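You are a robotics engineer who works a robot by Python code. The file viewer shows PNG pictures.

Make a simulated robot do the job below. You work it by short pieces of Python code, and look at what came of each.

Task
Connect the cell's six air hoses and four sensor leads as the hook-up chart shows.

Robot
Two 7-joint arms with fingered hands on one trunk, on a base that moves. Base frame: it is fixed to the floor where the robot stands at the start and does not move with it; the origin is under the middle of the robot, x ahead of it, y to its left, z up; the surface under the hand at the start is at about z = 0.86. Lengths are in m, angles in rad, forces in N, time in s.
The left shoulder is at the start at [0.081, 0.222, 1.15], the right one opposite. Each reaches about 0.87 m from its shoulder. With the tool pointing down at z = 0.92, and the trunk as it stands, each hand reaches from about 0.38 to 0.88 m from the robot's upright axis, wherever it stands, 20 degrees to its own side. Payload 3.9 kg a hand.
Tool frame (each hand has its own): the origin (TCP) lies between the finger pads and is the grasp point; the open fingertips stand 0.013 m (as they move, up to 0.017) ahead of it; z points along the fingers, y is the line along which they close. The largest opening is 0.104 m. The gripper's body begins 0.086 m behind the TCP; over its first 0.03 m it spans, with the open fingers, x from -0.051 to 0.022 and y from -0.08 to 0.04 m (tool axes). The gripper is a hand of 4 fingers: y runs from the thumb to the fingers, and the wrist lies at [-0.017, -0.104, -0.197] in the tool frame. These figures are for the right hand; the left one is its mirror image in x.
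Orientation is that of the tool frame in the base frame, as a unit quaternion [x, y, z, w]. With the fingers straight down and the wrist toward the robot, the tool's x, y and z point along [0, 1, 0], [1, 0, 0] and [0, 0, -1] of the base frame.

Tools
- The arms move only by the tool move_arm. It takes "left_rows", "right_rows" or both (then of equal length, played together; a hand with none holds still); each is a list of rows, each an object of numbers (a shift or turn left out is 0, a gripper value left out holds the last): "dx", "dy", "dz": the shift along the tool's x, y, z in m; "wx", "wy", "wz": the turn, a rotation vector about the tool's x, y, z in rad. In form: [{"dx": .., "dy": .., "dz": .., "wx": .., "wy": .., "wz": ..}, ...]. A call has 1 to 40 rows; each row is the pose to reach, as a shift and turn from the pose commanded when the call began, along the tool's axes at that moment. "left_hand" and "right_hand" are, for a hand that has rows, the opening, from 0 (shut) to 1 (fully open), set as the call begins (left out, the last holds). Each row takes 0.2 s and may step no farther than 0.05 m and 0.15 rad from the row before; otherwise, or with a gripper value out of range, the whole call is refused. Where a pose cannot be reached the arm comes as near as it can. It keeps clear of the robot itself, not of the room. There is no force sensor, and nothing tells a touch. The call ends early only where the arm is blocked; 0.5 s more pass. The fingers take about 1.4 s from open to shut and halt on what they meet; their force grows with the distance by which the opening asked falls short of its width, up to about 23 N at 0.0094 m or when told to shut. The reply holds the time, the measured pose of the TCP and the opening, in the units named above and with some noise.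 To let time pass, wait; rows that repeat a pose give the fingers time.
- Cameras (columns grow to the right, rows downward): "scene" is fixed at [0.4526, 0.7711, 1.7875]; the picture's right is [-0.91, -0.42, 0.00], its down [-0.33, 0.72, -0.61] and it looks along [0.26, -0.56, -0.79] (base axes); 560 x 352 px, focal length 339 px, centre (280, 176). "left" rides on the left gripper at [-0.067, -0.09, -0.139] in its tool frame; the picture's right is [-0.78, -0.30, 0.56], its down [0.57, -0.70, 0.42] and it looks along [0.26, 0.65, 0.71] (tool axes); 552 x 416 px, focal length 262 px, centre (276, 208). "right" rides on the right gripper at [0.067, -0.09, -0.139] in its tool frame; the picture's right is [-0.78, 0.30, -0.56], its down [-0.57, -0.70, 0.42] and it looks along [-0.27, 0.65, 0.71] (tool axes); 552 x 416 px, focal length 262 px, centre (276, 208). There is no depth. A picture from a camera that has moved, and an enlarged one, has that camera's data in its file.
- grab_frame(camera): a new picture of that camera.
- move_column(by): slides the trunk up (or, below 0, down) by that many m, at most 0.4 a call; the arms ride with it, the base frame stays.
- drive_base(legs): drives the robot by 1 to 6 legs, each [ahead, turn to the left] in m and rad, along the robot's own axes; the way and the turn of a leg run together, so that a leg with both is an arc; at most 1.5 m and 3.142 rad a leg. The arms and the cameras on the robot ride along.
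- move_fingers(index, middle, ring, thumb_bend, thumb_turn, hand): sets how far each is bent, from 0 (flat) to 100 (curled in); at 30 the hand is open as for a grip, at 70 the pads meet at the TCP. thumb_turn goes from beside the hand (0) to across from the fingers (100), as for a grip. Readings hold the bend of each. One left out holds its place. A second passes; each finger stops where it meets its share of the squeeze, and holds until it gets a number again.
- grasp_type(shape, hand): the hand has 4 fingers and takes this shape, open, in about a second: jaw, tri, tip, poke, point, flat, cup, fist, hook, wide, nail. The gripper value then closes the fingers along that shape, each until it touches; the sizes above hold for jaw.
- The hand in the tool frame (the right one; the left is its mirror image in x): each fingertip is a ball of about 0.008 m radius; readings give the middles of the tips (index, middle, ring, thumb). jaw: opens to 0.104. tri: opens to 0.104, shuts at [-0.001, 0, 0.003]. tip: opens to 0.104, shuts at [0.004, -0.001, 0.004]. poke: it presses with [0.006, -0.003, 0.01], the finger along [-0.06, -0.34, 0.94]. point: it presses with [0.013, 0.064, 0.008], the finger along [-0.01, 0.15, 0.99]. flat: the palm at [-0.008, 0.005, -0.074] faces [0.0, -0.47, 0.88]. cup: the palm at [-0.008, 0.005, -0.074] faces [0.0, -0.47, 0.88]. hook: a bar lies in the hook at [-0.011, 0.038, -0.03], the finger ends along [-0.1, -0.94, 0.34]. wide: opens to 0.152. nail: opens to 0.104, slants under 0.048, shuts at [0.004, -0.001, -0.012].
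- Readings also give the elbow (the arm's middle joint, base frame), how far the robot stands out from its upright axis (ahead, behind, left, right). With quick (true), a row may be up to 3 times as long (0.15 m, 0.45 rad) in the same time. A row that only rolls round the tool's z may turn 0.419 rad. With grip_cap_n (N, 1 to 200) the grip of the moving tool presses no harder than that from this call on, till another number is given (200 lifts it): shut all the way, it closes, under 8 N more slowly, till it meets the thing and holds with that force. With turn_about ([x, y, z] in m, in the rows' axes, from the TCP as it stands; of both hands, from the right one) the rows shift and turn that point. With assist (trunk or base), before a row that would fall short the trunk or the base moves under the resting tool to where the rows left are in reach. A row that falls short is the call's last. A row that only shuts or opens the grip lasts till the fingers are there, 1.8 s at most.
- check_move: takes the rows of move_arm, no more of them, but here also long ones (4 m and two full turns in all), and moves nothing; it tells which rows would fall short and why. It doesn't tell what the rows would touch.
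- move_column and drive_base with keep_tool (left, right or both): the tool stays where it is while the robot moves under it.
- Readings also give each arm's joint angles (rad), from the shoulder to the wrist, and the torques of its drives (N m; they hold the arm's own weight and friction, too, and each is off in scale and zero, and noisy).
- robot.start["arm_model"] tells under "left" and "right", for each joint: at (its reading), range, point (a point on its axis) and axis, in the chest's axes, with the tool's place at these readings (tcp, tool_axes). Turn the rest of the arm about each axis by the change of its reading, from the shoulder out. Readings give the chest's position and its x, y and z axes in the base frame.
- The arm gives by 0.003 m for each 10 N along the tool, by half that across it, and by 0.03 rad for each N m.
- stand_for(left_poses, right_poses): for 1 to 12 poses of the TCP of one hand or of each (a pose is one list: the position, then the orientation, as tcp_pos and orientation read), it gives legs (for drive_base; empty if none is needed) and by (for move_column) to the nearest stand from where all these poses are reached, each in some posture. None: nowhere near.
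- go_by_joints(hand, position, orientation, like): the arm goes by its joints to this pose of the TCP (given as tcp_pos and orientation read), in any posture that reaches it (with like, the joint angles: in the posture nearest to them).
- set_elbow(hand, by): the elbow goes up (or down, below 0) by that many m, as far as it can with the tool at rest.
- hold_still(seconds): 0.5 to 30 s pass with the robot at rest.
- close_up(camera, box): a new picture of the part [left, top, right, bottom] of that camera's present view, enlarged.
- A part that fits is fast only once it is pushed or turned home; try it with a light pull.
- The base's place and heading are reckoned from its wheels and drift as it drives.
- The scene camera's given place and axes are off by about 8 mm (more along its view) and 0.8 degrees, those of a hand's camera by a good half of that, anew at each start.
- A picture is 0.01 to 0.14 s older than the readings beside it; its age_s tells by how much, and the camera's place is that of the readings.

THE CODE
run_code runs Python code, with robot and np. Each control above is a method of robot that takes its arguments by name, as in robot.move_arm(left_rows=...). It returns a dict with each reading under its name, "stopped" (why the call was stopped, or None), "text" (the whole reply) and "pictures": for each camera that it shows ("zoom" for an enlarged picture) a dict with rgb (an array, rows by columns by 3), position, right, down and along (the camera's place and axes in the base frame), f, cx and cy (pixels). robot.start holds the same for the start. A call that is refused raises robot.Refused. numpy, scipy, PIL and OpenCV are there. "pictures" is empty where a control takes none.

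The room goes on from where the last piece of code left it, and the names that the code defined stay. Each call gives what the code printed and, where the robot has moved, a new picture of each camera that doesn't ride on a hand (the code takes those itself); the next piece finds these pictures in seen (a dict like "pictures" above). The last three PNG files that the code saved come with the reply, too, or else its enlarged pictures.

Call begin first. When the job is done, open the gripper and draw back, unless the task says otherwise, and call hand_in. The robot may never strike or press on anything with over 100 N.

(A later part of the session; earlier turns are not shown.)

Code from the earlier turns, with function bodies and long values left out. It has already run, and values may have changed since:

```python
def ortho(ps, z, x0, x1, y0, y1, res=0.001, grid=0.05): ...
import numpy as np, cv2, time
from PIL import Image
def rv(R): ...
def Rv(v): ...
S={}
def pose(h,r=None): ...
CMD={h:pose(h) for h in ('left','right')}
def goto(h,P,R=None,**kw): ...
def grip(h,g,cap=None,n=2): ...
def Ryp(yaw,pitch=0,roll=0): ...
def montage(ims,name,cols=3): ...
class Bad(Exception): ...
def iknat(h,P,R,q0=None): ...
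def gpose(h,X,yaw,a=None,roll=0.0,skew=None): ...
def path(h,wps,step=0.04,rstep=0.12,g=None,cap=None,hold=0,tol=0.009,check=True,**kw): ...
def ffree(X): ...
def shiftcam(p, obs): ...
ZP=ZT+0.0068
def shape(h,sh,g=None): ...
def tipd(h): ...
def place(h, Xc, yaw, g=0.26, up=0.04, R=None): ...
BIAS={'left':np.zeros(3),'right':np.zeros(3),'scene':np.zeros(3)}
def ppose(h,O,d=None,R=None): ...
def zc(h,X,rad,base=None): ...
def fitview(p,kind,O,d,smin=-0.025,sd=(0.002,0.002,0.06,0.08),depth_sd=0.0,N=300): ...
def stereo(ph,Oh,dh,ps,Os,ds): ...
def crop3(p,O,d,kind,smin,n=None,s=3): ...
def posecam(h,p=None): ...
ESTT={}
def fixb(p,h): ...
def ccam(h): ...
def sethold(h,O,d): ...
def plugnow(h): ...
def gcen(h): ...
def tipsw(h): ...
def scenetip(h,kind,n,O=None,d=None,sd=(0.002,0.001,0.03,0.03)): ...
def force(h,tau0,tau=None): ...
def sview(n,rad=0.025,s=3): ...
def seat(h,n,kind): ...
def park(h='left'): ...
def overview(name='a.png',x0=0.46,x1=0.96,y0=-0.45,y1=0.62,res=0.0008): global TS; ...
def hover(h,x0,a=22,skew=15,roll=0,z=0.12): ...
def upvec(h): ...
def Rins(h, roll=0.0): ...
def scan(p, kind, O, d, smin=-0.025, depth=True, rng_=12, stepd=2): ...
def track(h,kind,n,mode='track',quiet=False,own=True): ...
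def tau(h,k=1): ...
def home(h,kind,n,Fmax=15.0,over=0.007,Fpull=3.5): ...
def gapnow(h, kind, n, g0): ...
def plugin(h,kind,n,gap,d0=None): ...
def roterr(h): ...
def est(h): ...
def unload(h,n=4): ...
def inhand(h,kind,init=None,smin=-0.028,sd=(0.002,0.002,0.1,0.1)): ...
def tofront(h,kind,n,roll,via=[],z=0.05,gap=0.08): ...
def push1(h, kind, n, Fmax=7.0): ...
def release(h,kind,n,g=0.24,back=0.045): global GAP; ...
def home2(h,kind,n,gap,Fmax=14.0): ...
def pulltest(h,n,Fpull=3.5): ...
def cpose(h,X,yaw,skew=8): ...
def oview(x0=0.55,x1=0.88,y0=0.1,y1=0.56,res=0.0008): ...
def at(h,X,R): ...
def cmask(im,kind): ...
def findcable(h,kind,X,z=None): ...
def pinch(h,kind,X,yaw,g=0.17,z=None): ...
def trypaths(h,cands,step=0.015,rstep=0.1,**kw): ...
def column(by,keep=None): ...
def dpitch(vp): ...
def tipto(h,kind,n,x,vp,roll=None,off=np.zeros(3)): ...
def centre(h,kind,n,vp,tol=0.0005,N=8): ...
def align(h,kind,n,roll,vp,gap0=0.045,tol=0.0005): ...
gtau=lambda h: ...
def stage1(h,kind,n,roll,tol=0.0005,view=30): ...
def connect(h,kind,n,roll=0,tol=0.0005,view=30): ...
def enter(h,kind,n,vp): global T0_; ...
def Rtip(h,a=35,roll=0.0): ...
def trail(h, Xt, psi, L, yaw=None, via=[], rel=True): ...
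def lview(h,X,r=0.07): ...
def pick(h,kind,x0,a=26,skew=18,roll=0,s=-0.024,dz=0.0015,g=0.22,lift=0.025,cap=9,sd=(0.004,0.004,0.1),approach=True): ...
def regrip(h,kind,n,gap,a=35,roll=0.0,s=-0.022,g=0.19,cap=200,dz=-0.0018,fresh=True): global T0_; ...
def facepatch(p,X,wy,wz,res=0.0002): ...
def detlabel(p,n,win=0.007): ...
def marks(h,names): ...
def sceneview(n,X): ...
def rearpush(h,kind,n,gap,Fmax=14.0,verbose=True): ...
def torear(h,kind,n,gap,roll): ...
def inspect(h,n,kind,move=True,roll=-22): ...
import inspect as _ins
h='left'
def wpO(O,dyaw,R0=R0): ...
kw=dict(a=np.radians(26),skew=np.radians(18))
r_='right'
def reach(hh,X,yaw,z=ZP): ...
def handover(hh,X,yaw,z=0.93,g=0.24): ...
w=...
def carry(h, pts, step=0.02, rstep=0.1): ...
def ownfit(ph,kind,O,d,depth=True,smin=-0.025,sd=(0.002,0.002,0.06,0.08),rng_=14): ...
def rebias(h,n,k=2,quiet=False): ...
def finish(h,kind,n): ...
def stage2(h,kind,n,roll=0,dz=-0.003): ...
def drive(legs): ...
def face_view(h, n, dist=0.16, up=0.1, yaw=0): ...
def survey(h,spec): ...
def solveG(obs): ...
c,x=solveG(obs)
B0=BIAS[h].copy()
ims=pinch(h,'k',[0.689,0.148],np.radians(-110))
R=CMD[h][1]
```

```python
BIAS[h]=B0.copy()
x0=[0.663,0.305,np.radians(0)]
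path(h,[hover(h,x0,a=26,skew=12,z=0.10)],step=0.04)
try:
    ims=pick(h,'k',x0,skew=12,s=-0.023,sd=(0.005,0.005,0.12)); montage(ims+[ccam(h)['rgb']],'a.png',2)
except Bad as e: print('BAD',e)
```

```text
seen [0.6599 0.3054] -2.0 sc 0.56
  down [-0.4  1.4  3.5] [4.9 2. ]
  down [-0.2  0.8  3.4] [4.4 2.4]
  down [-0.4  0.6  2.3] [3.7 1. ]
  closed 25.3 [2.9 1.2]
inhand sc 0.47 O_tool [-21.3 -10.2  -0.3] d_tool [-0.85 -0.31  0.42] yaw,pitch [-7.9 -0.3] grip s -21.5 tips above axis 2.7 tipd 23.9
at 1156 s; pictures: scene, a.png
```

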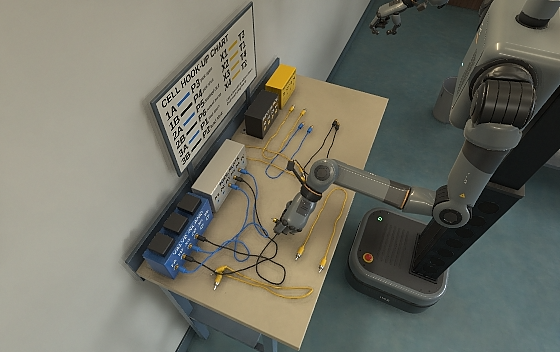

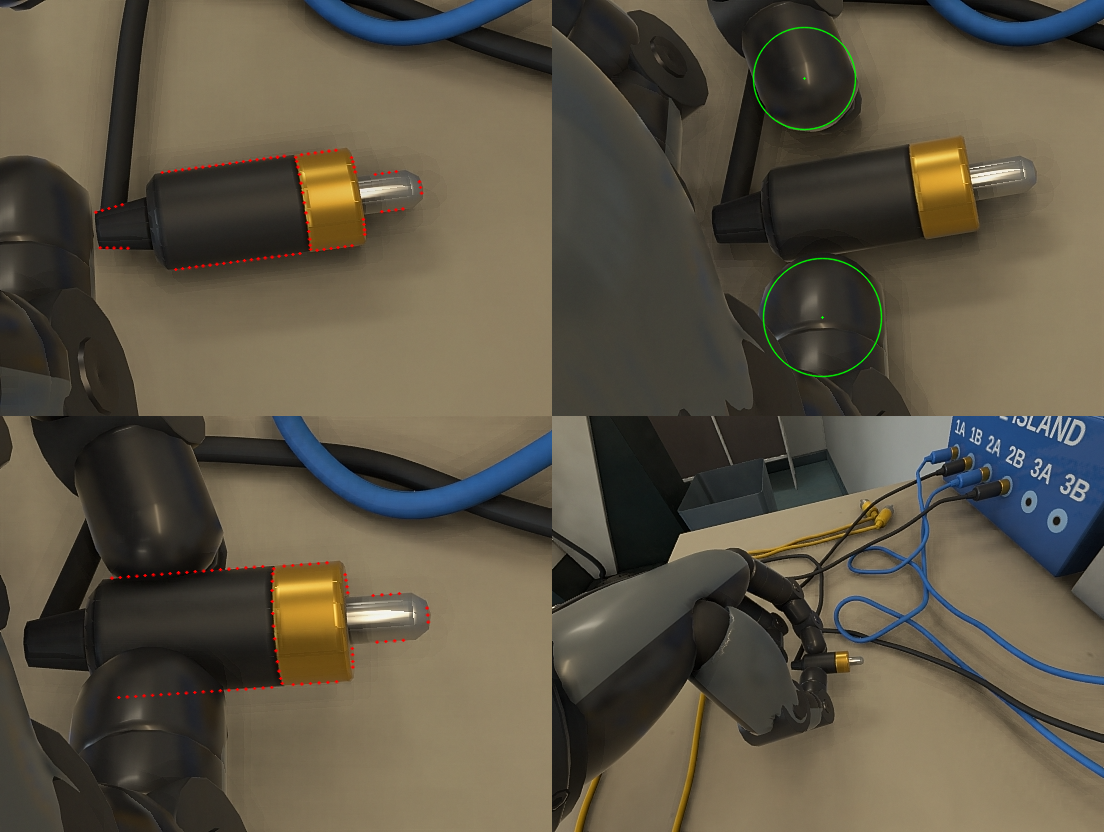

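```python
O0,d0=plugnow(h)
carry(h,[([O0[0],O0[1]-0.01,0.94],-8),([0.66,0.17,0.96],-5)])
im,sc=inhand(h,'k')
tofront(h,'k','P6',14,z=0.035,gap=0.07)
ims=align(h,'k','P6',14,0.0)
montage([im]+ims+[ccam(h)['rgb'],sview('P6')],'a.png',3)
```

```text
inhand sc 0.51 O_tool [-21.6 -10.5  -0.7] d_tool [-0.86 -0.31  0.41] yaw,pitch [-5.6  0.8] grip s -21.6 tips above axis 2.6 tipd 23.9
bias [-0.5  1.6  1.4] 4 maxres 0.37
   stereo dir [-0.1 -0.2] size-depth diff 1.6
tip [-46.7   0.4   0.7] dir [-0.2  0. ] sc 0.51 0.58 ns 4 res [0.9 0.3 0.1] hold [-20.7  -9.    0.9] tipd 24.6
tip [-15.3   0.    2. ] dir [-0.2  1. ] sc 0.46 0.54 ns 4 res [ 0.9 -0.2  0.5] hold [-20.9  -9.    0.8] tipd 24.6
   centre [-5.5 -0.2  0. ] 0.49
at 1164 s; pictures: scene, a.png
```

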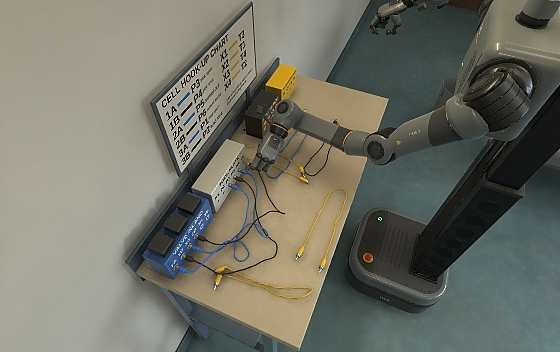

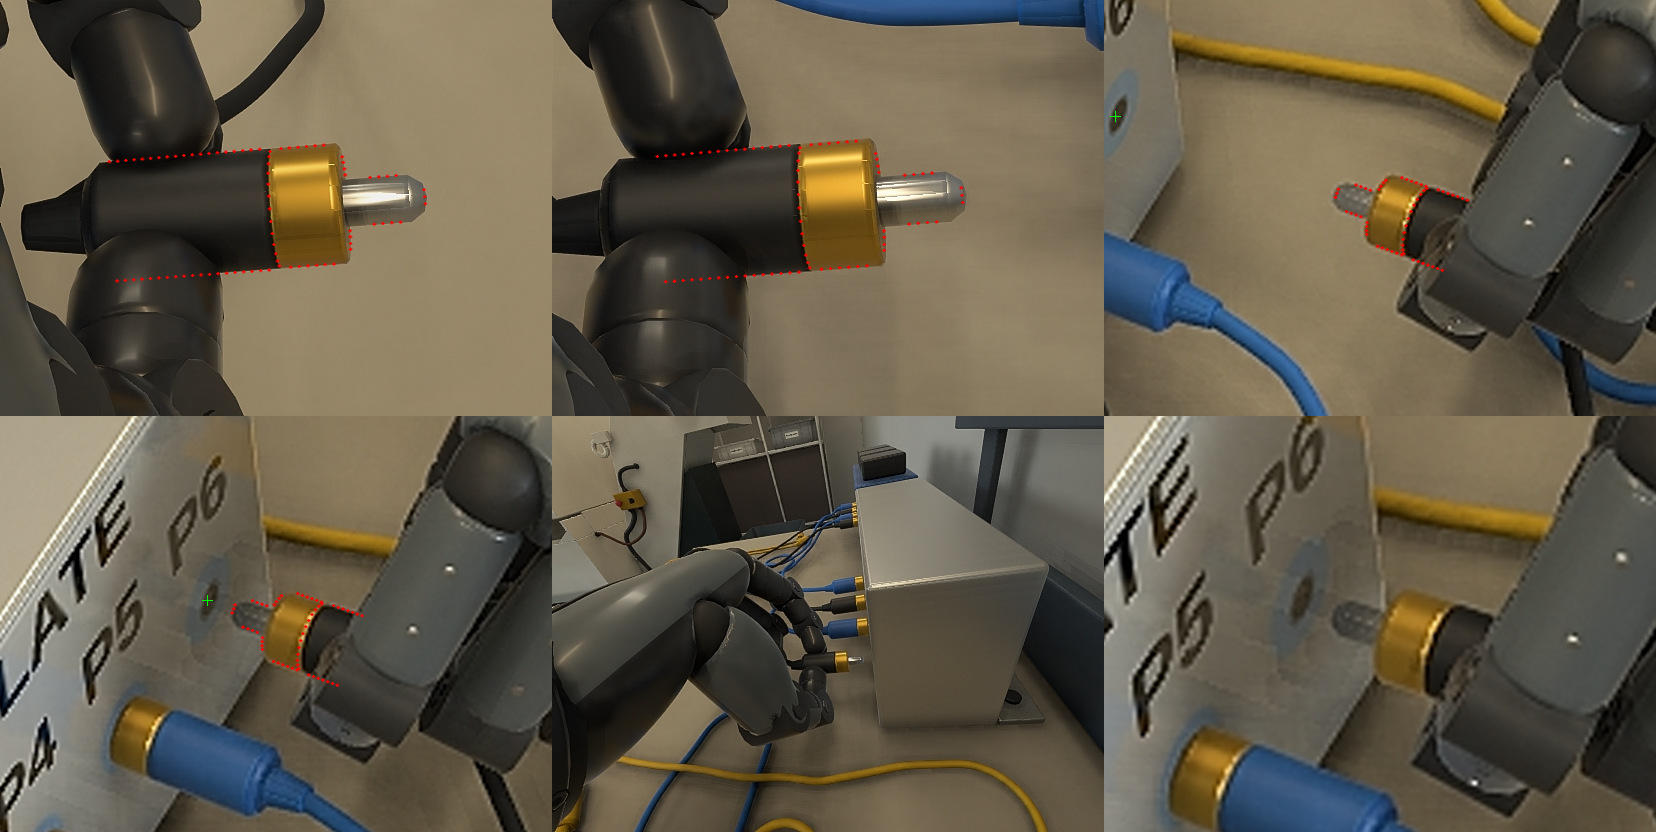

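```python
src=_ins.getsource(enter).replace("[-e+0.0015,0.0015,0.0015]","[-e+0.0015,0.0015,0.0015,0.0012]").replace("dep>0.0022","dep>0.0019")
exec(src)
ok,im=enter(h,'k','P6',0.0); print(ok)
if ok:
    push1(h,'k','P6'); ims=[im]+release(h,'k','P6',g=0.22); montage(ims,'a.png',3)
    ims+=stage2(h,'k','P6',0); montage(ims,'a.png',3)
else: montage([im],'a.png')
```

```text
in 1.2 side 0.2 sc 0.48 hand [ 1.  -0.1 -0.4] F [ 1.7 -0.  -0. ]
  in 1.4 side 0.3 sc 0.44 hand [2.5 0.2 0.4] F [2.6 0.6 0.4]
  in 2.8 side 0.2 sc 0.45 hand [2.4 1.3 0.7] F [ 3.3  0.6 -0.1]
True
  push1 [(-6.6, 3.3), (-5.4, 5.2), (-4.0, 5.5), (-3.4, 6.2), (-0.8, 7.9)] [7.9 0.2 0.3]
bias [-0.8  0.9  0.8] 3 maxres 0.17
SEAT P6 [-5.1 -0.1 -0.6] [-0.9  3.6] sc 0.63
bias [-0.7  2.4  1.8] 3 maxres 0.19
  tips off [-0.1  0.4  1.4]
  tips off [-0.   0.4  0.7]
  gripped 17.7 [ 0.6 -0.3 -0.3]
  gap/dir/F -5.3/(2,7)/1 -5.9/(1,4)/5 -4.4/(-0,2)/6 -5.4/(-2,4)/9 -3.8/(-2,6)/12 -2.3/(1,1)/8 -2.1/(1,-3)/9 -0.8/(-3,3)/11 0.5/(-2,4)/13 -0.6/(-2,3)/14 0.5/(-1,2)/16 0.4/(-1,1)/17 F [16.6 -3.5  1.7] sc 0.56
pushed 0.4 True 17.8
bias [-1.5  3.1  1.7] 2 maxres 0.12
SEAT P6 [ 0.3 -0.2  0.4] [-1.4  2.1] sc 0.54
no marks seen
INSPECT P6 gap -1.20 dir [-0.2 -0. ] sc 0.52
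at 1197 s; pictures: scene, a.png
```

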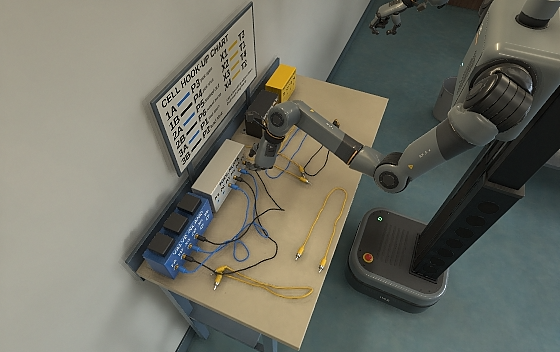

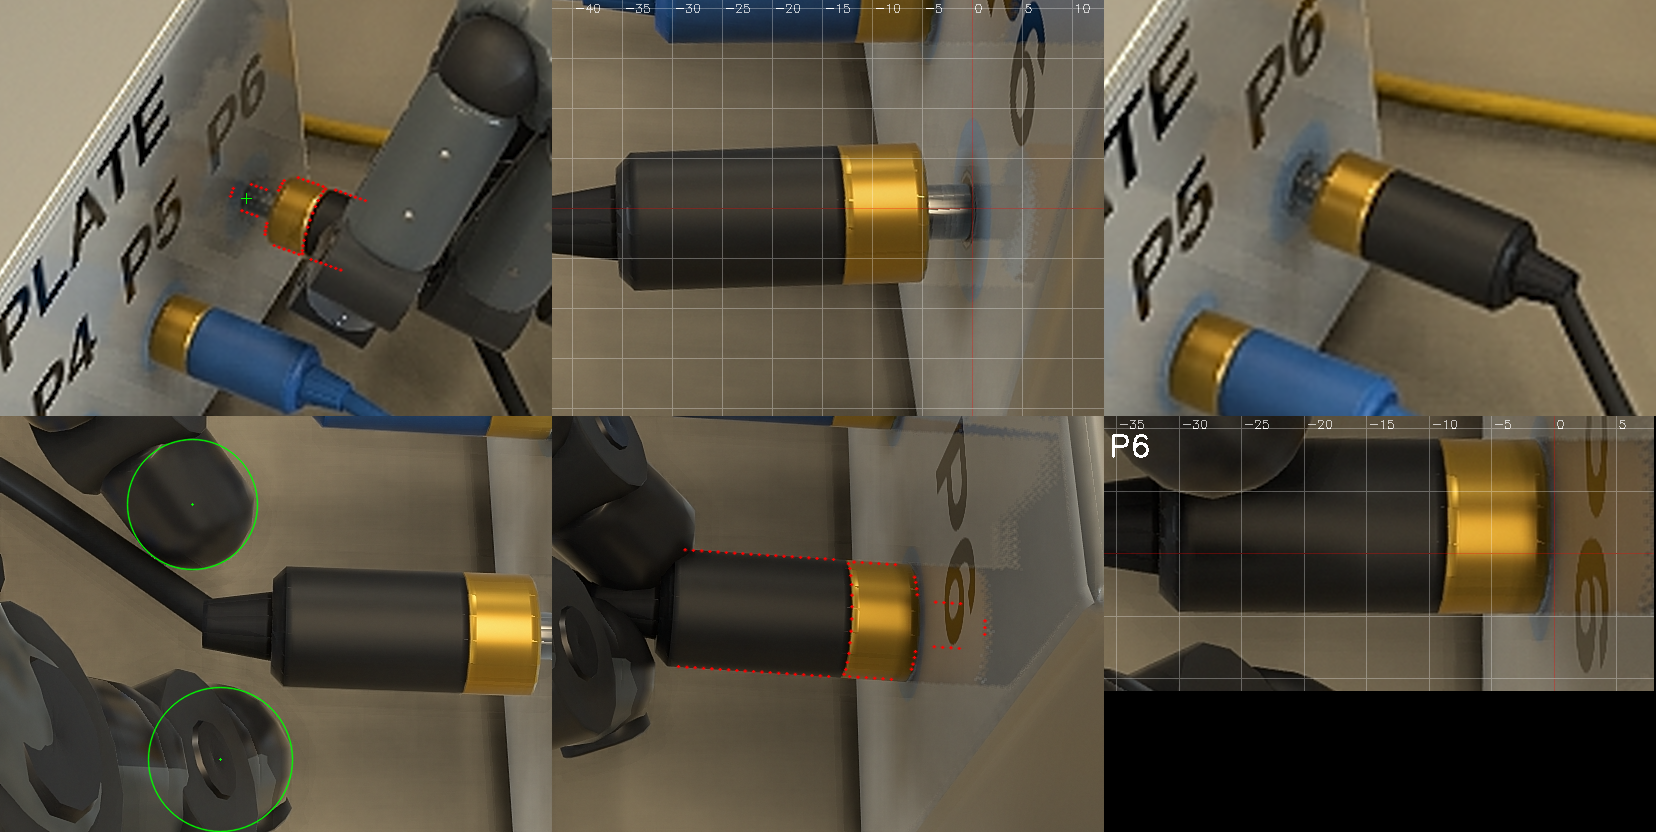

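```python
goto(h,CMD[h][0]+[-0.08,0,0.01],None)
shape(h,'nail',0.26); BIAS[h]=B0.copy()
def park(h='left'):
    P,R=CMD[h]; Pu=np.array([min(P[0],0.76),P[1],max(P[2],1.0)])
    path(h,[(Pu,R),(np.array([0.38,0.55+S['robot x, y, heading'][1]+0.12,1.02]),Ryp(55,0))])
park(); overview()
for X,yaw,z in (([0.727,-0.127],-90,ZP),([0.70,-0.36],-90,0.97),([0.70,-0.36],-110,0.97),([0.66,-0.33],-110,1.0),([0.62,0.0],-90,ZP)):
    P,R=gpose(h,np.r_[X,z],np.radians(yaw),**kw); print(X,yaw,'%.2f'%iknat(h,P,R)[2],reach(h,X,yaw,z))
```

```text
[0.727, -0.127] -90 0.76 ok
[0.7, -0.36] -90 0.44 alt
[0.7, -0.36] -110 0.57 alt
[0.66, -0.33] -110 0.66 alt
[0.62, 0.0] -90 0.48 ok
at 1206 s; pictures: scene, a.png
```

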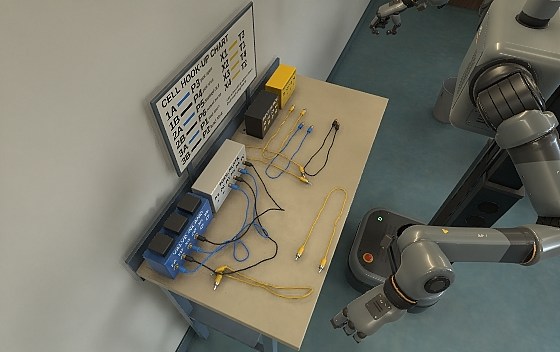

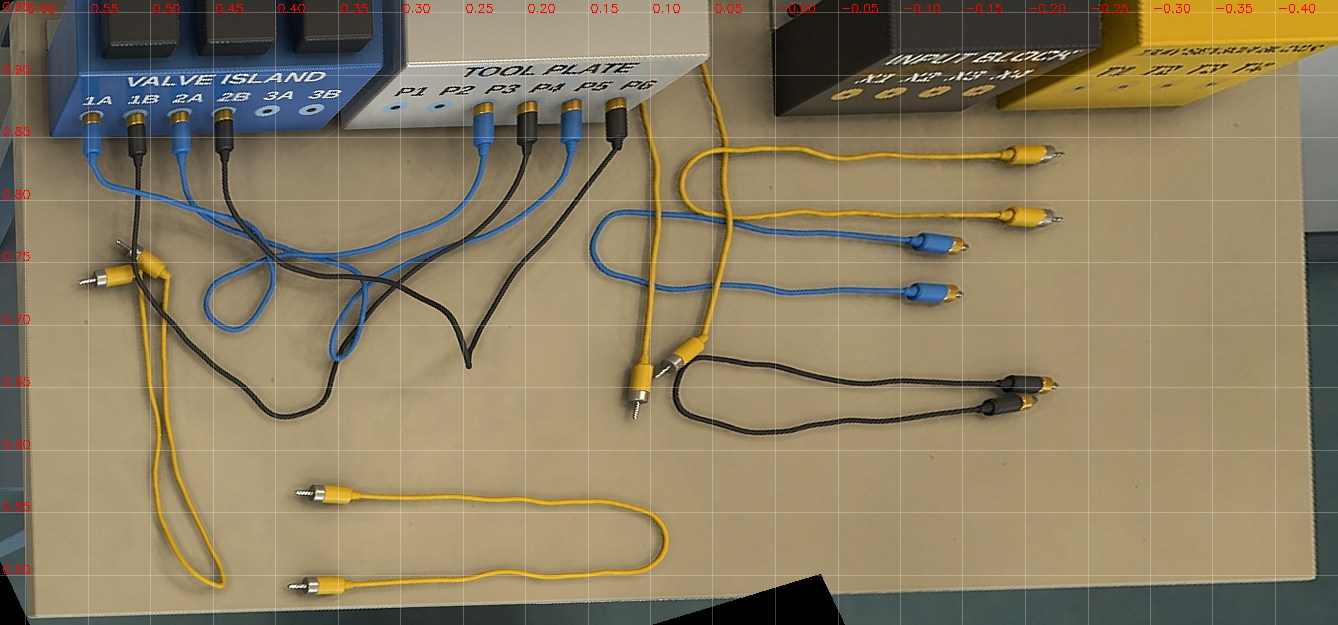

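```python
path(r_,[(np.array([0.42,-0.72,1.04]),Ryp(-40,0))],step=0.04)
x0=[0.727,-0.127,np.radians(-90)]
w=[hover(h,[0.6,0.3,np.radians(-40)],a=26,skew=18,z=0.16),hover(h,x0,a=26,skew=18,z=0.11)]
path(h,w,step=0.04)
try:
    ims=pick(h,'b',x0,g=0.21,sd=(0.005,0.005,0.1)); montage(ims+[ccam(h)['rgb']],'a.png',2)
except Bad as e: print('BAD',e)
```

```text
Traceback (most recent call last):
  File "code151", line 1, in <module>
    path(r_,[(np.array([0.42,-0.72,1.04]),Ryp(-40,0))],step=0.04)
    ~~~~^^^^^^^^^^^^^^^^^^^^^^^^^^^^^^^^^^^^^^^^^^^^^^^^^^^^^^^^^
  File "code33", line 13, in path
    if 'every row' not in c: raise Bad('unreach: '+c[:300])
                             ^^^^^^^^^^^^^^^^^^^^^^^^^^^^^^
Bad: unreach: right hand would fall short: row 5, 6, 7, 8 (row 5: joint 2 at its end (1 is at the shoulder); short by 0.017 m and 0.052 rad; another posture of the arm reaches the last pose; with assist the robot looks for a place from which the rows are in reach)
right fingertips at the last pose, as now bent (b
at 1206 s; pictures: scene
```

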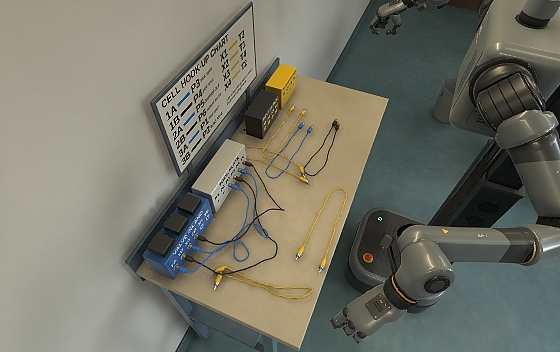

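```python
print(S['right_joint angles'])
wp=trypaths(r_,[[(np.array(p),Ryp(y,0))] for p,y in (([0.50,-0.76,1.03],-25),([0.55,-0.74,1.03],-10),([0.58,-0.70,1.04],0))],step=0.04); print(wp[0][0])
x0=[0.727,-0.127,np.radians(-90)]
w=[hover(h,[0.6,0.3,np.radians(-40)],a=26,skew=18,z=0.16),hover(h,x0,a=26,skew=18,z=0.11)]
path(h,w,step=0.04)
try:
    ims=pick(h,'b',x0,g=0.21,sd=(0.005,0.005,0.1)); montage(ims+[ccam(h)['rgb']],'a.png',2)
except Bad as e: print('BAD',e)
```

```text
[0.414, 2.332, -1.201, 2.377, 0.298, -0.019, 1.491]
[ 0.5  -0.76  1.03]
seen [ 0.7248 -0.1246] -93.9 sc 0.64
  down [ 0.8 -0.1  3.7] [5.  2.4]
  down [-0.3  0.7  3.6] [4.9 2.3]
  down [-0.9  0.7  4.1] [5.6 2.7]
  closed 26.1 [4.7 3.3]
inhand sc 0.51 O_tool [-23.5  -9.6   1.7] d_tool [-0.86 -0.29  0.43] yaw,pitch [-92.7  -0.6] grip s -24.7 tips above axis 3.9 tipd 25.6
at 1223 s; pictures: scene, a.png
```

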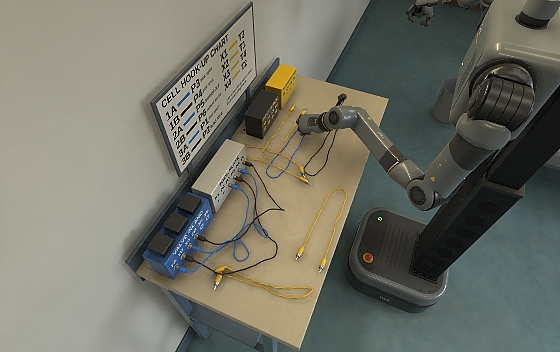

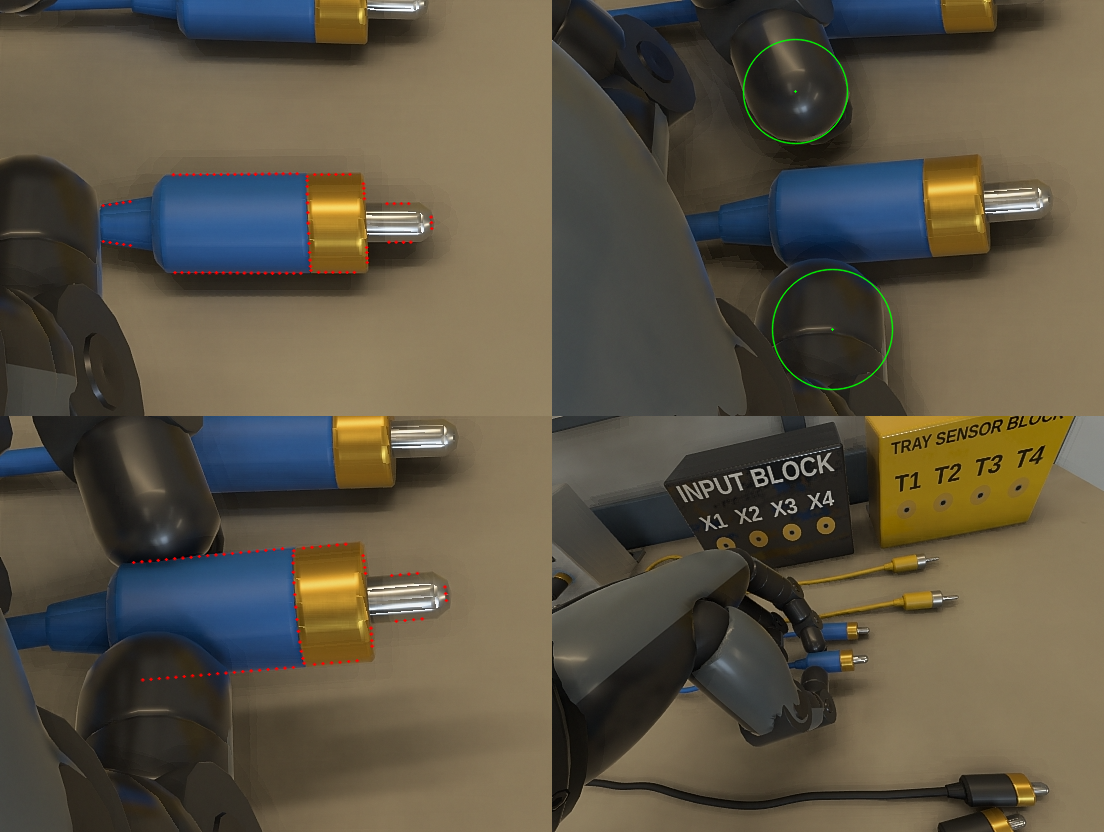

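```python
O0,d0=plugnow(h)
carry(h,[([O0[0],O0[1]-0.05,0.905],-95),([0.715,-0.30,0.915],-100),([0.71,-0.40,0.925],-105)],step=0.012)
overview()
```

```text
at 1228 s; pictures: scene, a.png
```

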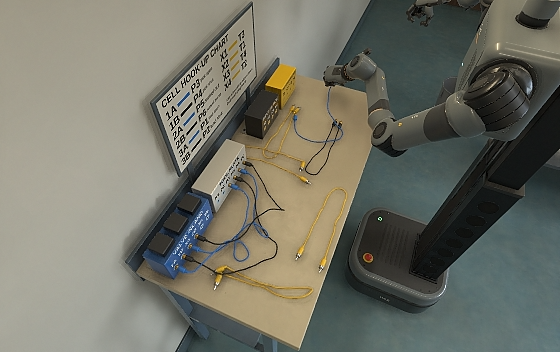

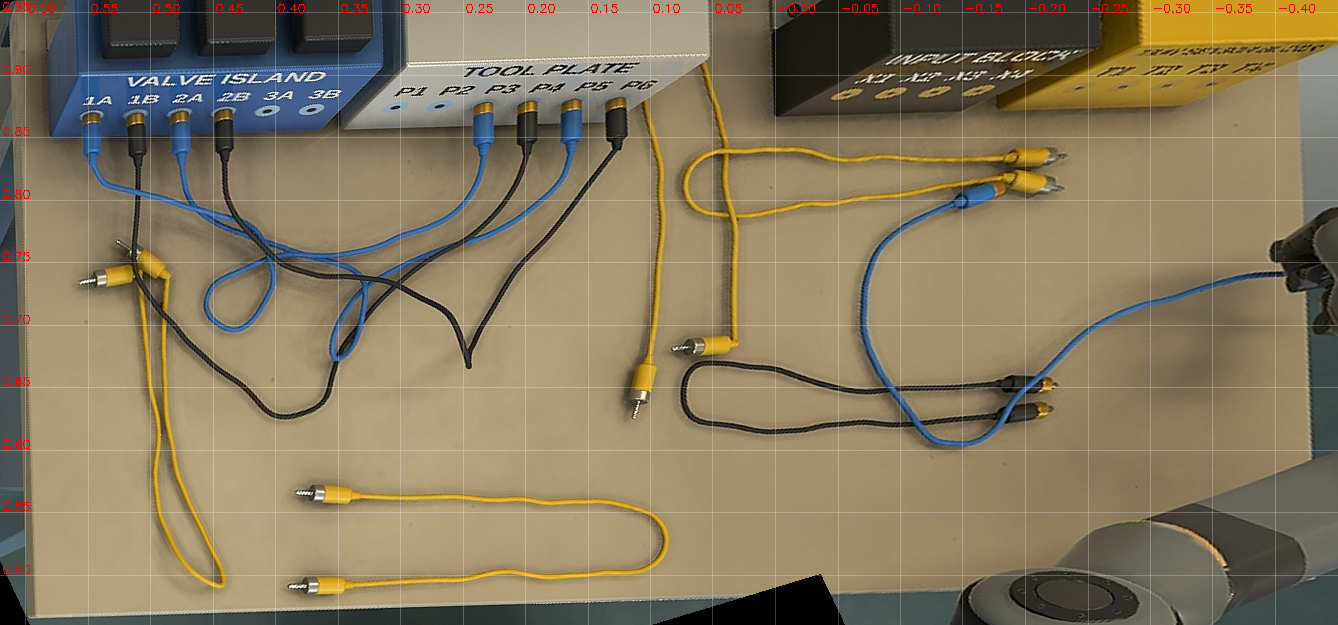

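```python
O0,d0=plugnow(h)
carry(h,[([0.71,-0.33,1.04],-105),([0.71,-0.12,1.10],-95),([0.69,0.12,1.08],-60),([0.66,0.35,1.0],-25),([0.64,0.48,0.97],-10)],step=0.018)
carry(h,[([0.68,0.36,0.98],-5)])
im,sc=inhand(h,'b'); montage([im,ccam(h)['rgb']],'b.png',2)
overview()
```

```text
inhand sc 0.55 O_tool [-25.7  -9.7  -0.8] d_tool [-0.92 -0.29  0.27] yaw,pitch [-5.   9.2] grip s -24.3 tips above axis 4.5 tipd 24.1
at 1243 s; pictures: scene, b.png, a.png
```

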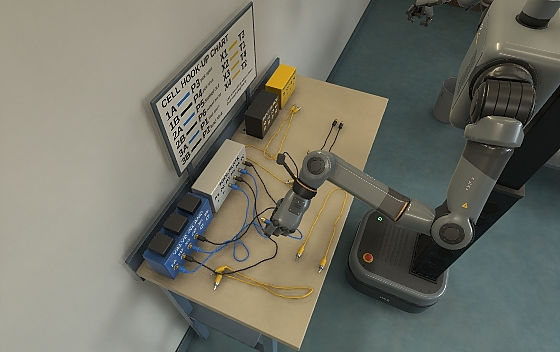

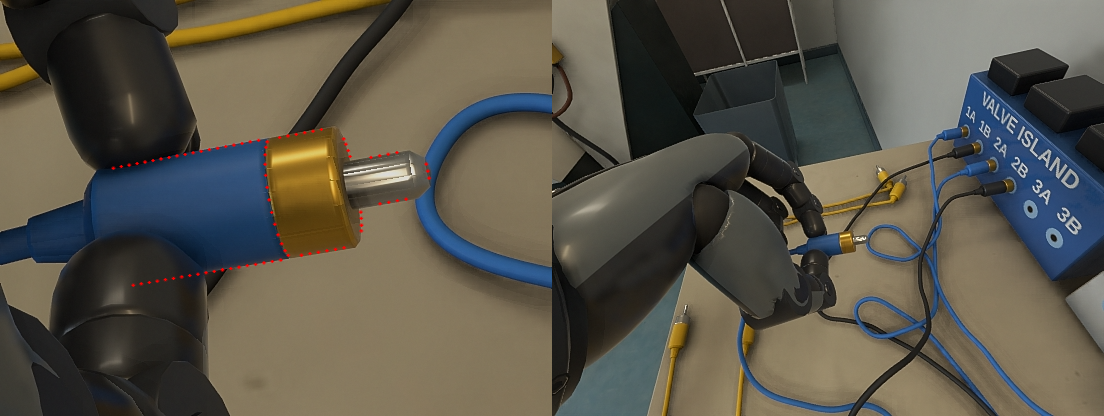

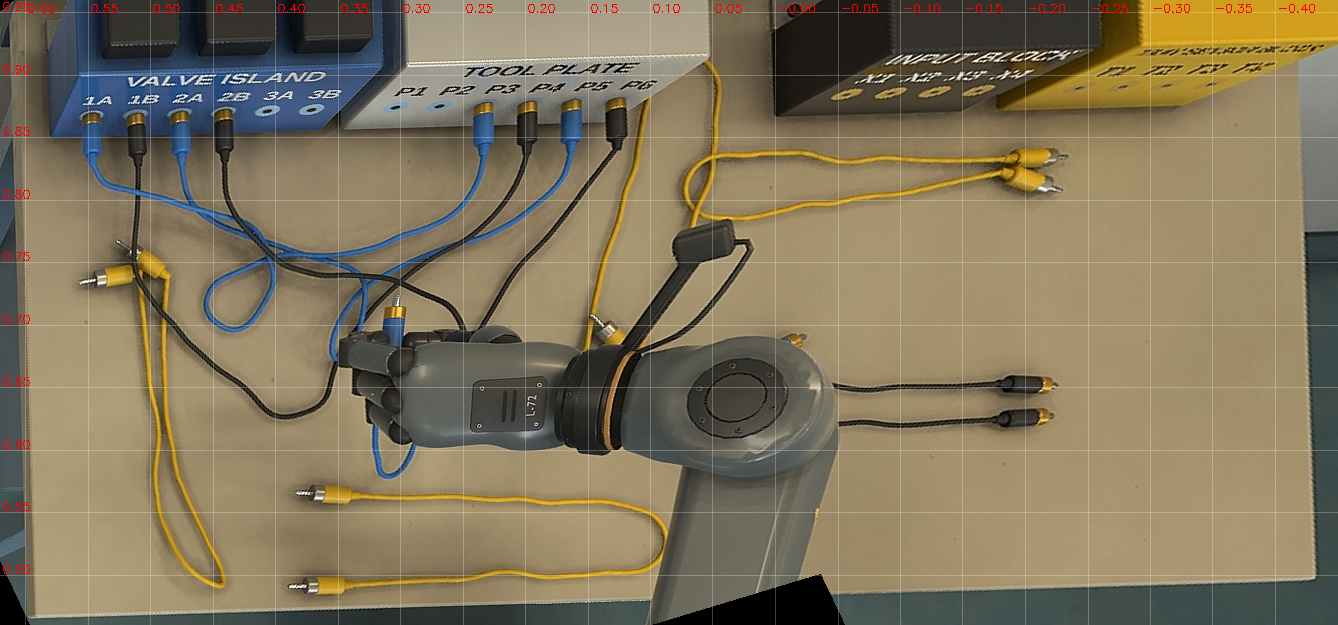

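```python
def connect(h,kind,n,roll=0,tol=0.0005,view=0,r2=0):
    ims=stage1(h,kind,n,roll,tol,view); montage(ims,'a.png',3)
    ims+=stage2(h,kind,n,r2); montage(ims,'a.png',3)
tofront(h,'b','3A',14,z=0.035,gap=0.07)
connect(h,'b','3A',14,view=0)
```

```text
vp 0
bias [-1.3  2.2  1.4] 6 maxres 0.31
   stereo dir [ 2.1 -1.4] size-depth diff -0.8
tip [-45.5   1.5   1.6] dir [0.2 0.5] sc 0.52 0.44 ns 6 res [0.3 0.1 0.1] hold [-25.8  -9.8  -1.1] tipd 22.9
tip [-16.1   0.4   1.8] dir [0.5 0.4] sc 0.53 0.33 ns 6 res [0.7 0.1 0.2] hold [-26.   -9.6  -1.2] tipd 23.5
   centre [-5.1  0.3  2.6] 0.37
   centre [-5.4  1.3  1.2] 0.36
   centre [-4.6 -2.7 -0. ] 0.35
   centre [-5.2  1.3  0.5] 0.36
   centre [-4.5 -2.5 -0. ] 0.35
   centre [-4.5  1.7 -0.9] 0.35
   centre [-4.2  0.3 -1. ] 0.36
   centre [-5.3  2.   2. ] 0.37
  in 1.6 side 0.9 sc 0.33 hand [2.2 0.7 0.2] F [-0.3 -0.6  0.5]
  in 1.5 side 0.4 sc 0.32 hand [1.8 0.8 1.2] F [2.3 0.5 0. ]
  in 3.2 side 0.3 sc 0.31 hand [2.6 0.3 2.1] F [ 2.9  0.3 -0.3]
  push1 [(-6.4, 2.9), (-4.9, 5.0), (-3.3, 5.9), (-2.0, 8.7)] [ 8.7  0.8 -0.6]
bias [-1.1  2.6  1. ] 5 maxres 0.34
SEAT 3A [-5.   0.3 -0.3] [-1.2  0.8] sc 0.59
bias [-1.   2.6  0.9] 3 maxres 0.30
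  tips off [-3.2 -0.1  3. ]
  tips off [-0.4 -0.5 -0.2]
  gripped 14.1 [ 1.8  0.  -0.6]
  gap/dir/F -5.9/(1,1)/2 -5.2/(-2,2)/7 -4.6/(-2,0)/9 -4.5/(-2,0)/10 -4.9/(-2,-1)/13 -4.8/(-2,-1)/12 -4.7/(-1,1)/12 0.2/(-1,-0)/12 0.4/(-1,1)/14 -0.6/(-2,2)/14 F [13.8 -0.7 -0.5] sc 0.52
pushed -0.6 True 13.3
bias [-0.2  2.   0.9] 3 maxres 0.34
SEAT 3A [ 0.9 -0.6  1. ] [-3.5  4.9] sc 0.47
INSPECT 3A gap 0.41 dir [-0.5  2. ] sc 0.51
at 1289 s; pictures: scene, a.png
```

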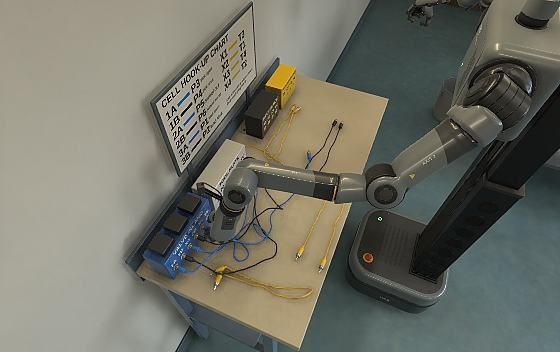

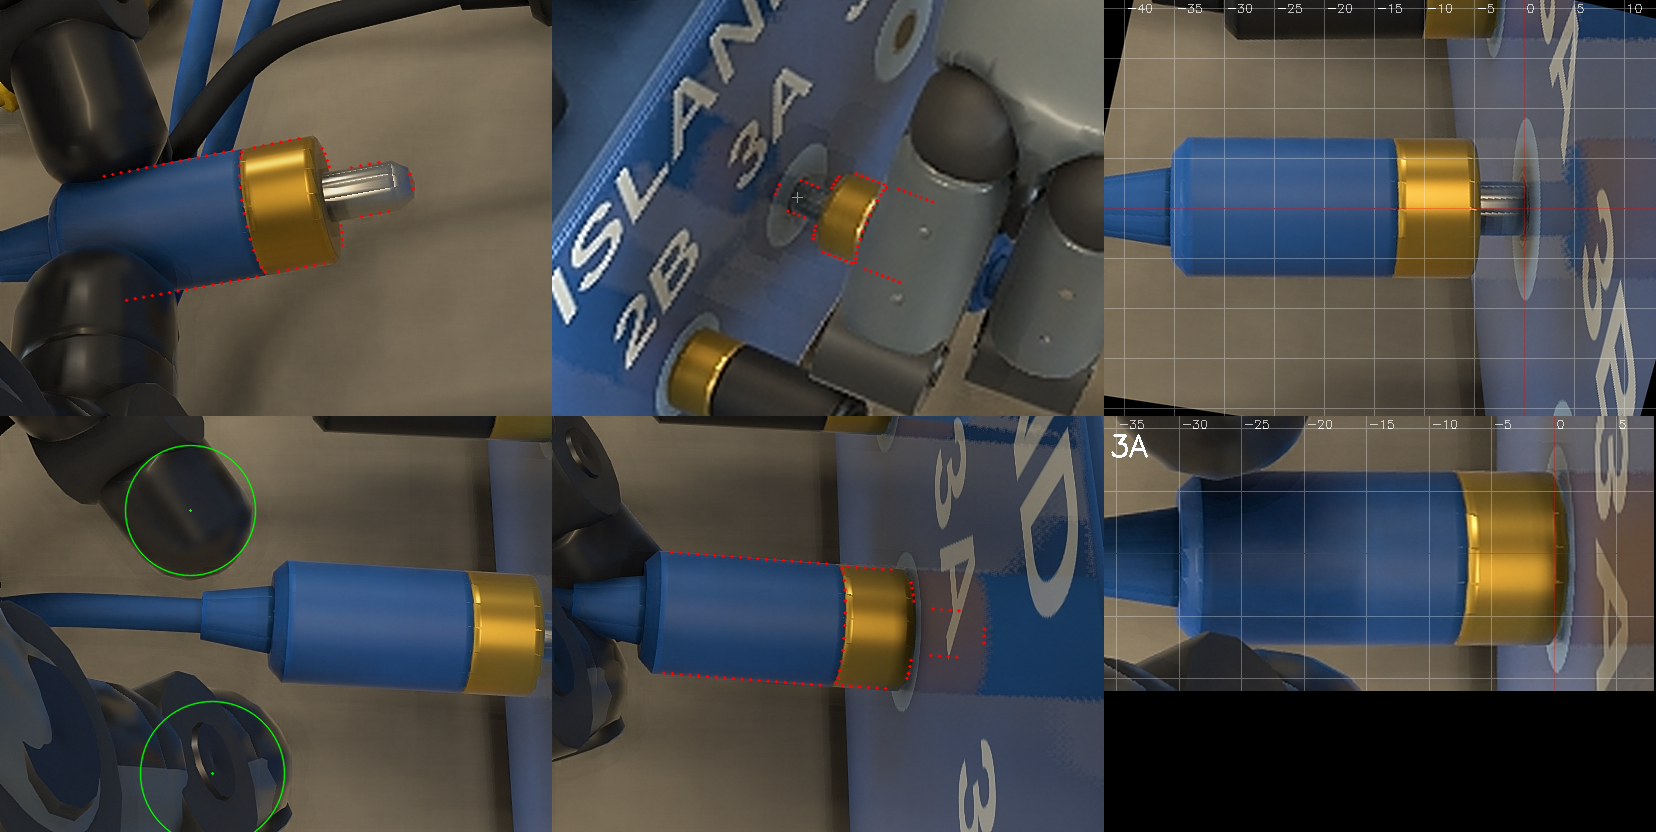

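```python
def done_view():
    goto(h,CMD[h][0]+[-0.06,0,0.0],None); shape(h,'nail',0.26); BIAS[h]=B0.copy(); park(); overview()
done_view()
```

```text
at 1297 s; pictures: scene, a.png
```

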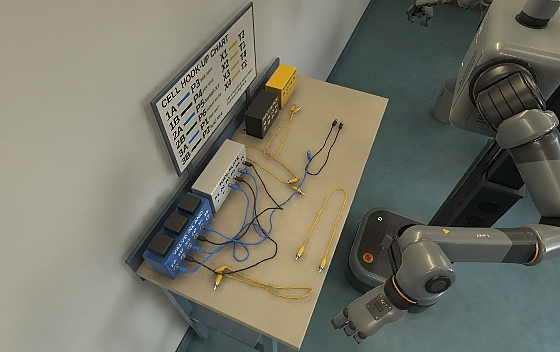

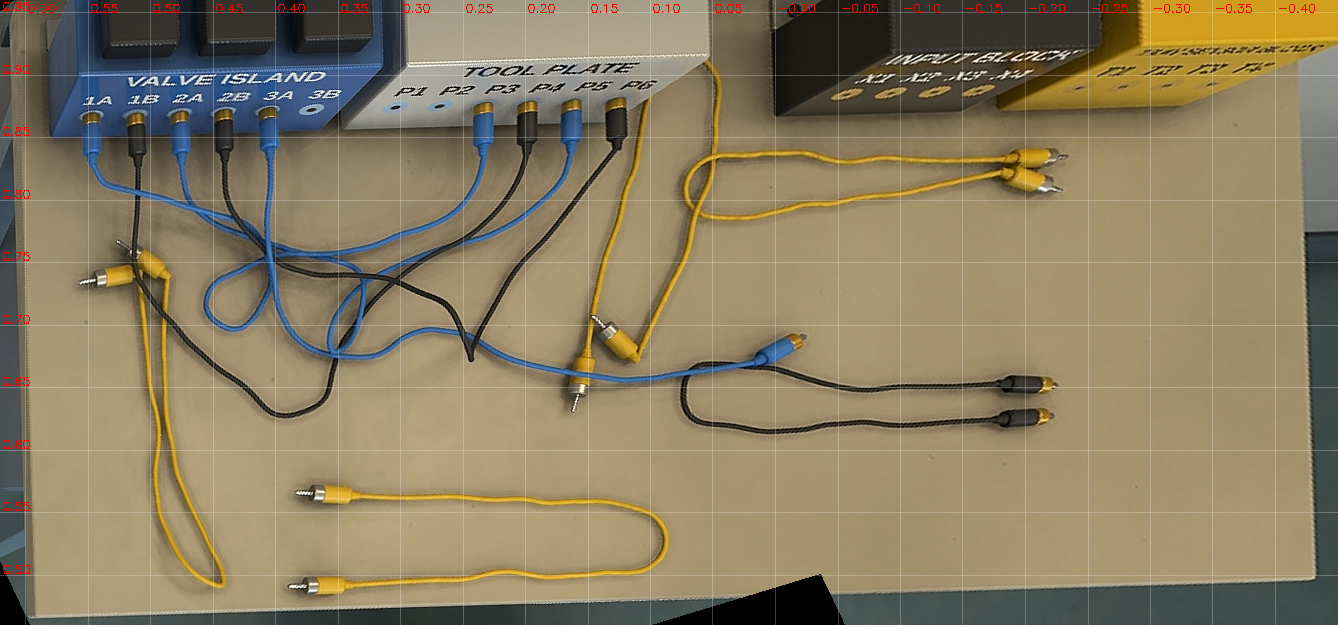

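```python
column(0.05)
path(h,[cpose(h,[0.6,0.3,ZP+0.16],np.radians(-40)),cpose(h,[0.62,-0.08,ZP+0.10],np.radians(-90))],step=0.04)
ims=pinch(h,'k',[0.62,-0.125],np.radians(-90))
R=CMD[h][1]
path(h,[at(h,[0.585,-0.115,ZP+0.05],R),at(h,[0.565,-0.12,ZP+0.05],R),at(h,[0.565,-0.07,ZP+0.02],R),at(h,[0.565,-0.05,ZP+0.008],R)],step=0.008)
grip(h,0.22,cap=200,n=4); goto(h,CMD[h][0]+[0,0.0,0.06],None,step=0.012)
goto(h,CMD[h][0]+[0.02,0.04,0.03],None)
montage(ims+[ccam(h)['rgb']],'b.png',2); Image.fromarray(ortho([ccam(h)],ZP,0.5,0.75,-0.3,0.05,0.0005)).save('a.png')
```

```text
cable [ 0.62   -0.1249] -84.0
  tips [4.3 5.3]
  tipd 10.8
at 1317 s; pictures: scene, b.png, a.png
```

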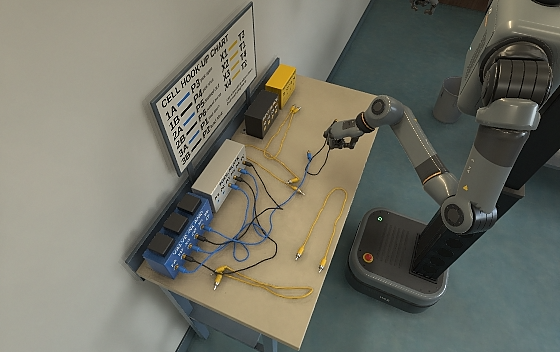

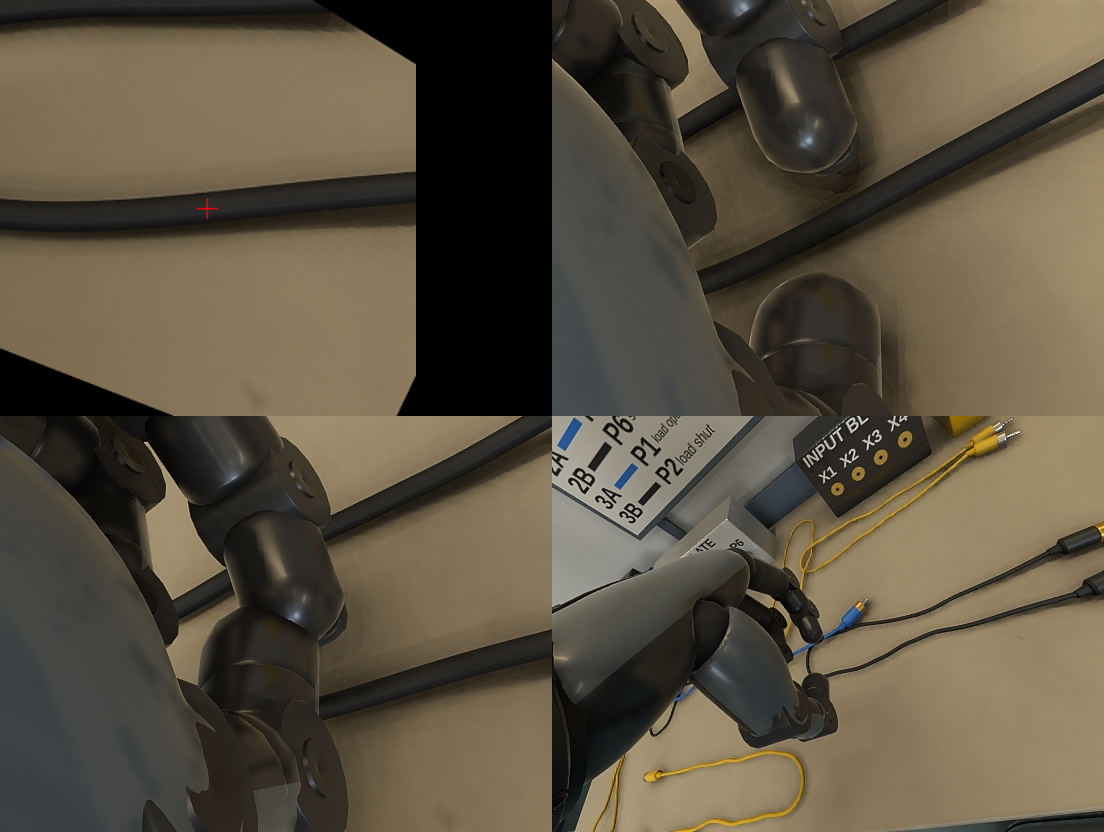

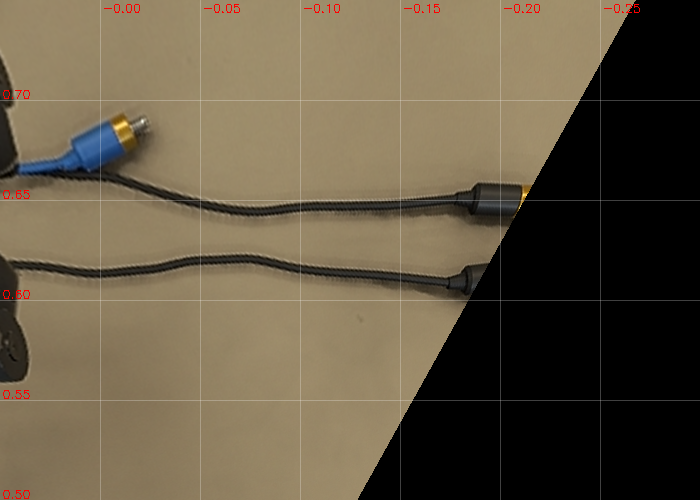

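```python
x0=[0.609,-0.197,np.radians(-95)]
path(h,[hover(h,x0,a=26,skew=18,z=0.09)],step=0.03)
print(pose(h)[0]-CMD[h][0])
try:
    ims=pick(h,'k',x0,g=0.21,sd=(0.005,0.005,0.1)); montage(ims+[ccam(h)['rgb']],'a.png',2)
except Bad as e: print('BAD',e)
```

```text
[-0.0045 -0.0032  0.0023]
seen [ 0.6121 -0.1957] -82.5 sc 0.57
  down [0.2 2.1 3.2] [4.7 1.6]
  down [2.  0.9 4.6] [6.2 3.1]
  down [1.4 1.  4.1] [5.6 2.5]
  closed 26.0 [4.8 2.1]
inhand sc 0.48 O_tool [-22.4 -11.4   2.5] d_tool [-0.84 -0.38  0.38] yaw,pitch [-87.    1.8] grip s -23.8 tips above axis 5.5 tipd 24.7
at 1329 s; pictures: scene, a.png
```

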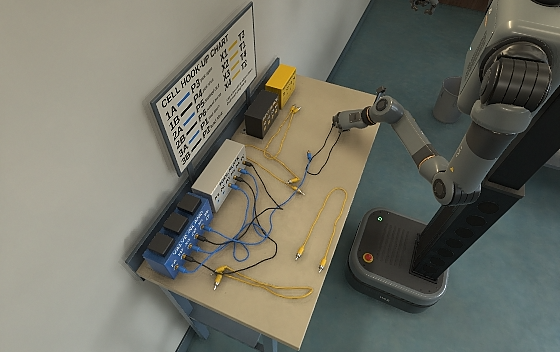

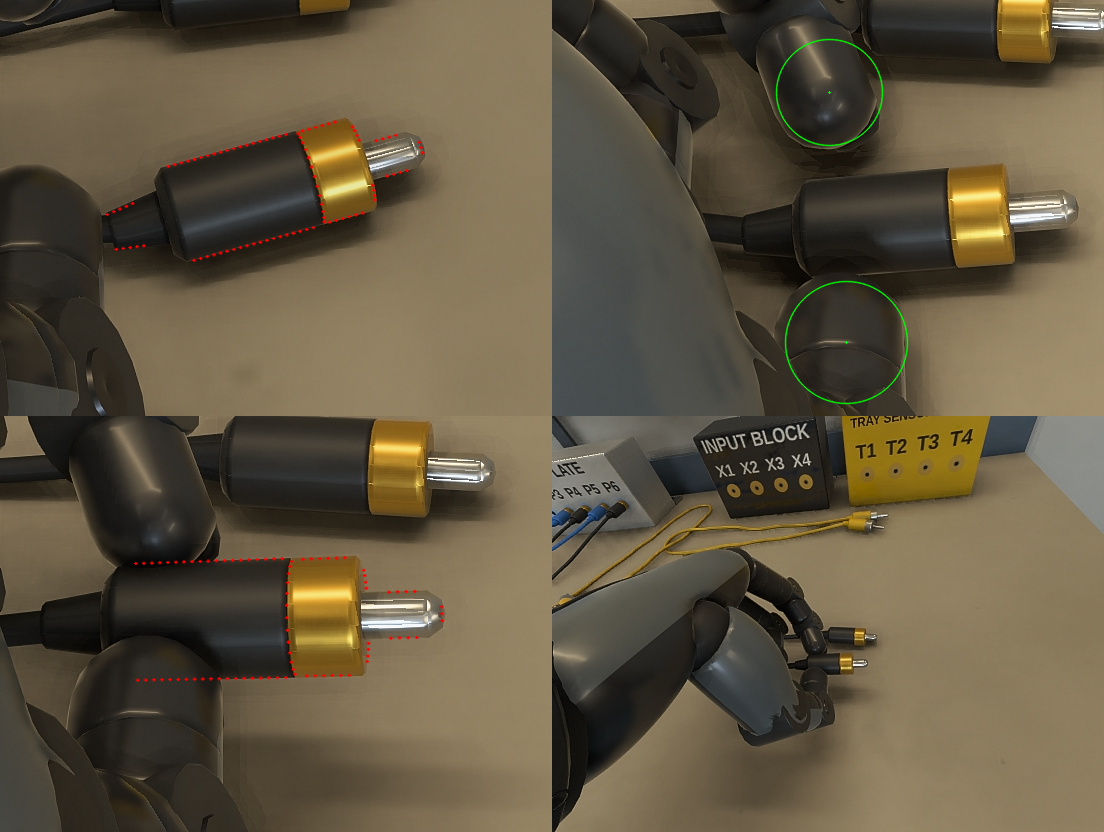

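```python
def resync(h,n=8,amp=0.006):
    P0,R0=CMD[h]; es=[];er=[]
    for i in range(n):
        v=amp*np.array([np.cos(i*2.4),np.sin(i*2.4),0.7*(-1)**i]); goto(h,P0+v+[0,0,amp],R0,check=False,tol=0.02)
        P,R=pose(h); es.append(P-CMD[h][0]); er.append(rv(R@CMD[h][1].T))
    e=np.mean(es,0); r=np.mean(er,0); print('resync',(e*1000).round(1),(np.std(es,0)*1000).round(1),np.degrees(r).round(2))
    CMD[h]=(CMD[h][0]+e,Rv(r)@CMD[h][1]); ESTT.clear()
goto(h,CMD[h][0]+[0,0,0.03],None); resync(h); resync(h,6)
```

```text
resync [-4.1 -1.8  2. ] [0.6 0.8 1. ] [-0.27 -0.03 -0.19]
resync [ 1.5 -0.2  0.2] [1.2 0.8 1. ] [ 0.01 -0.01 -0.01]
at 1338 s; pictures: scene
```

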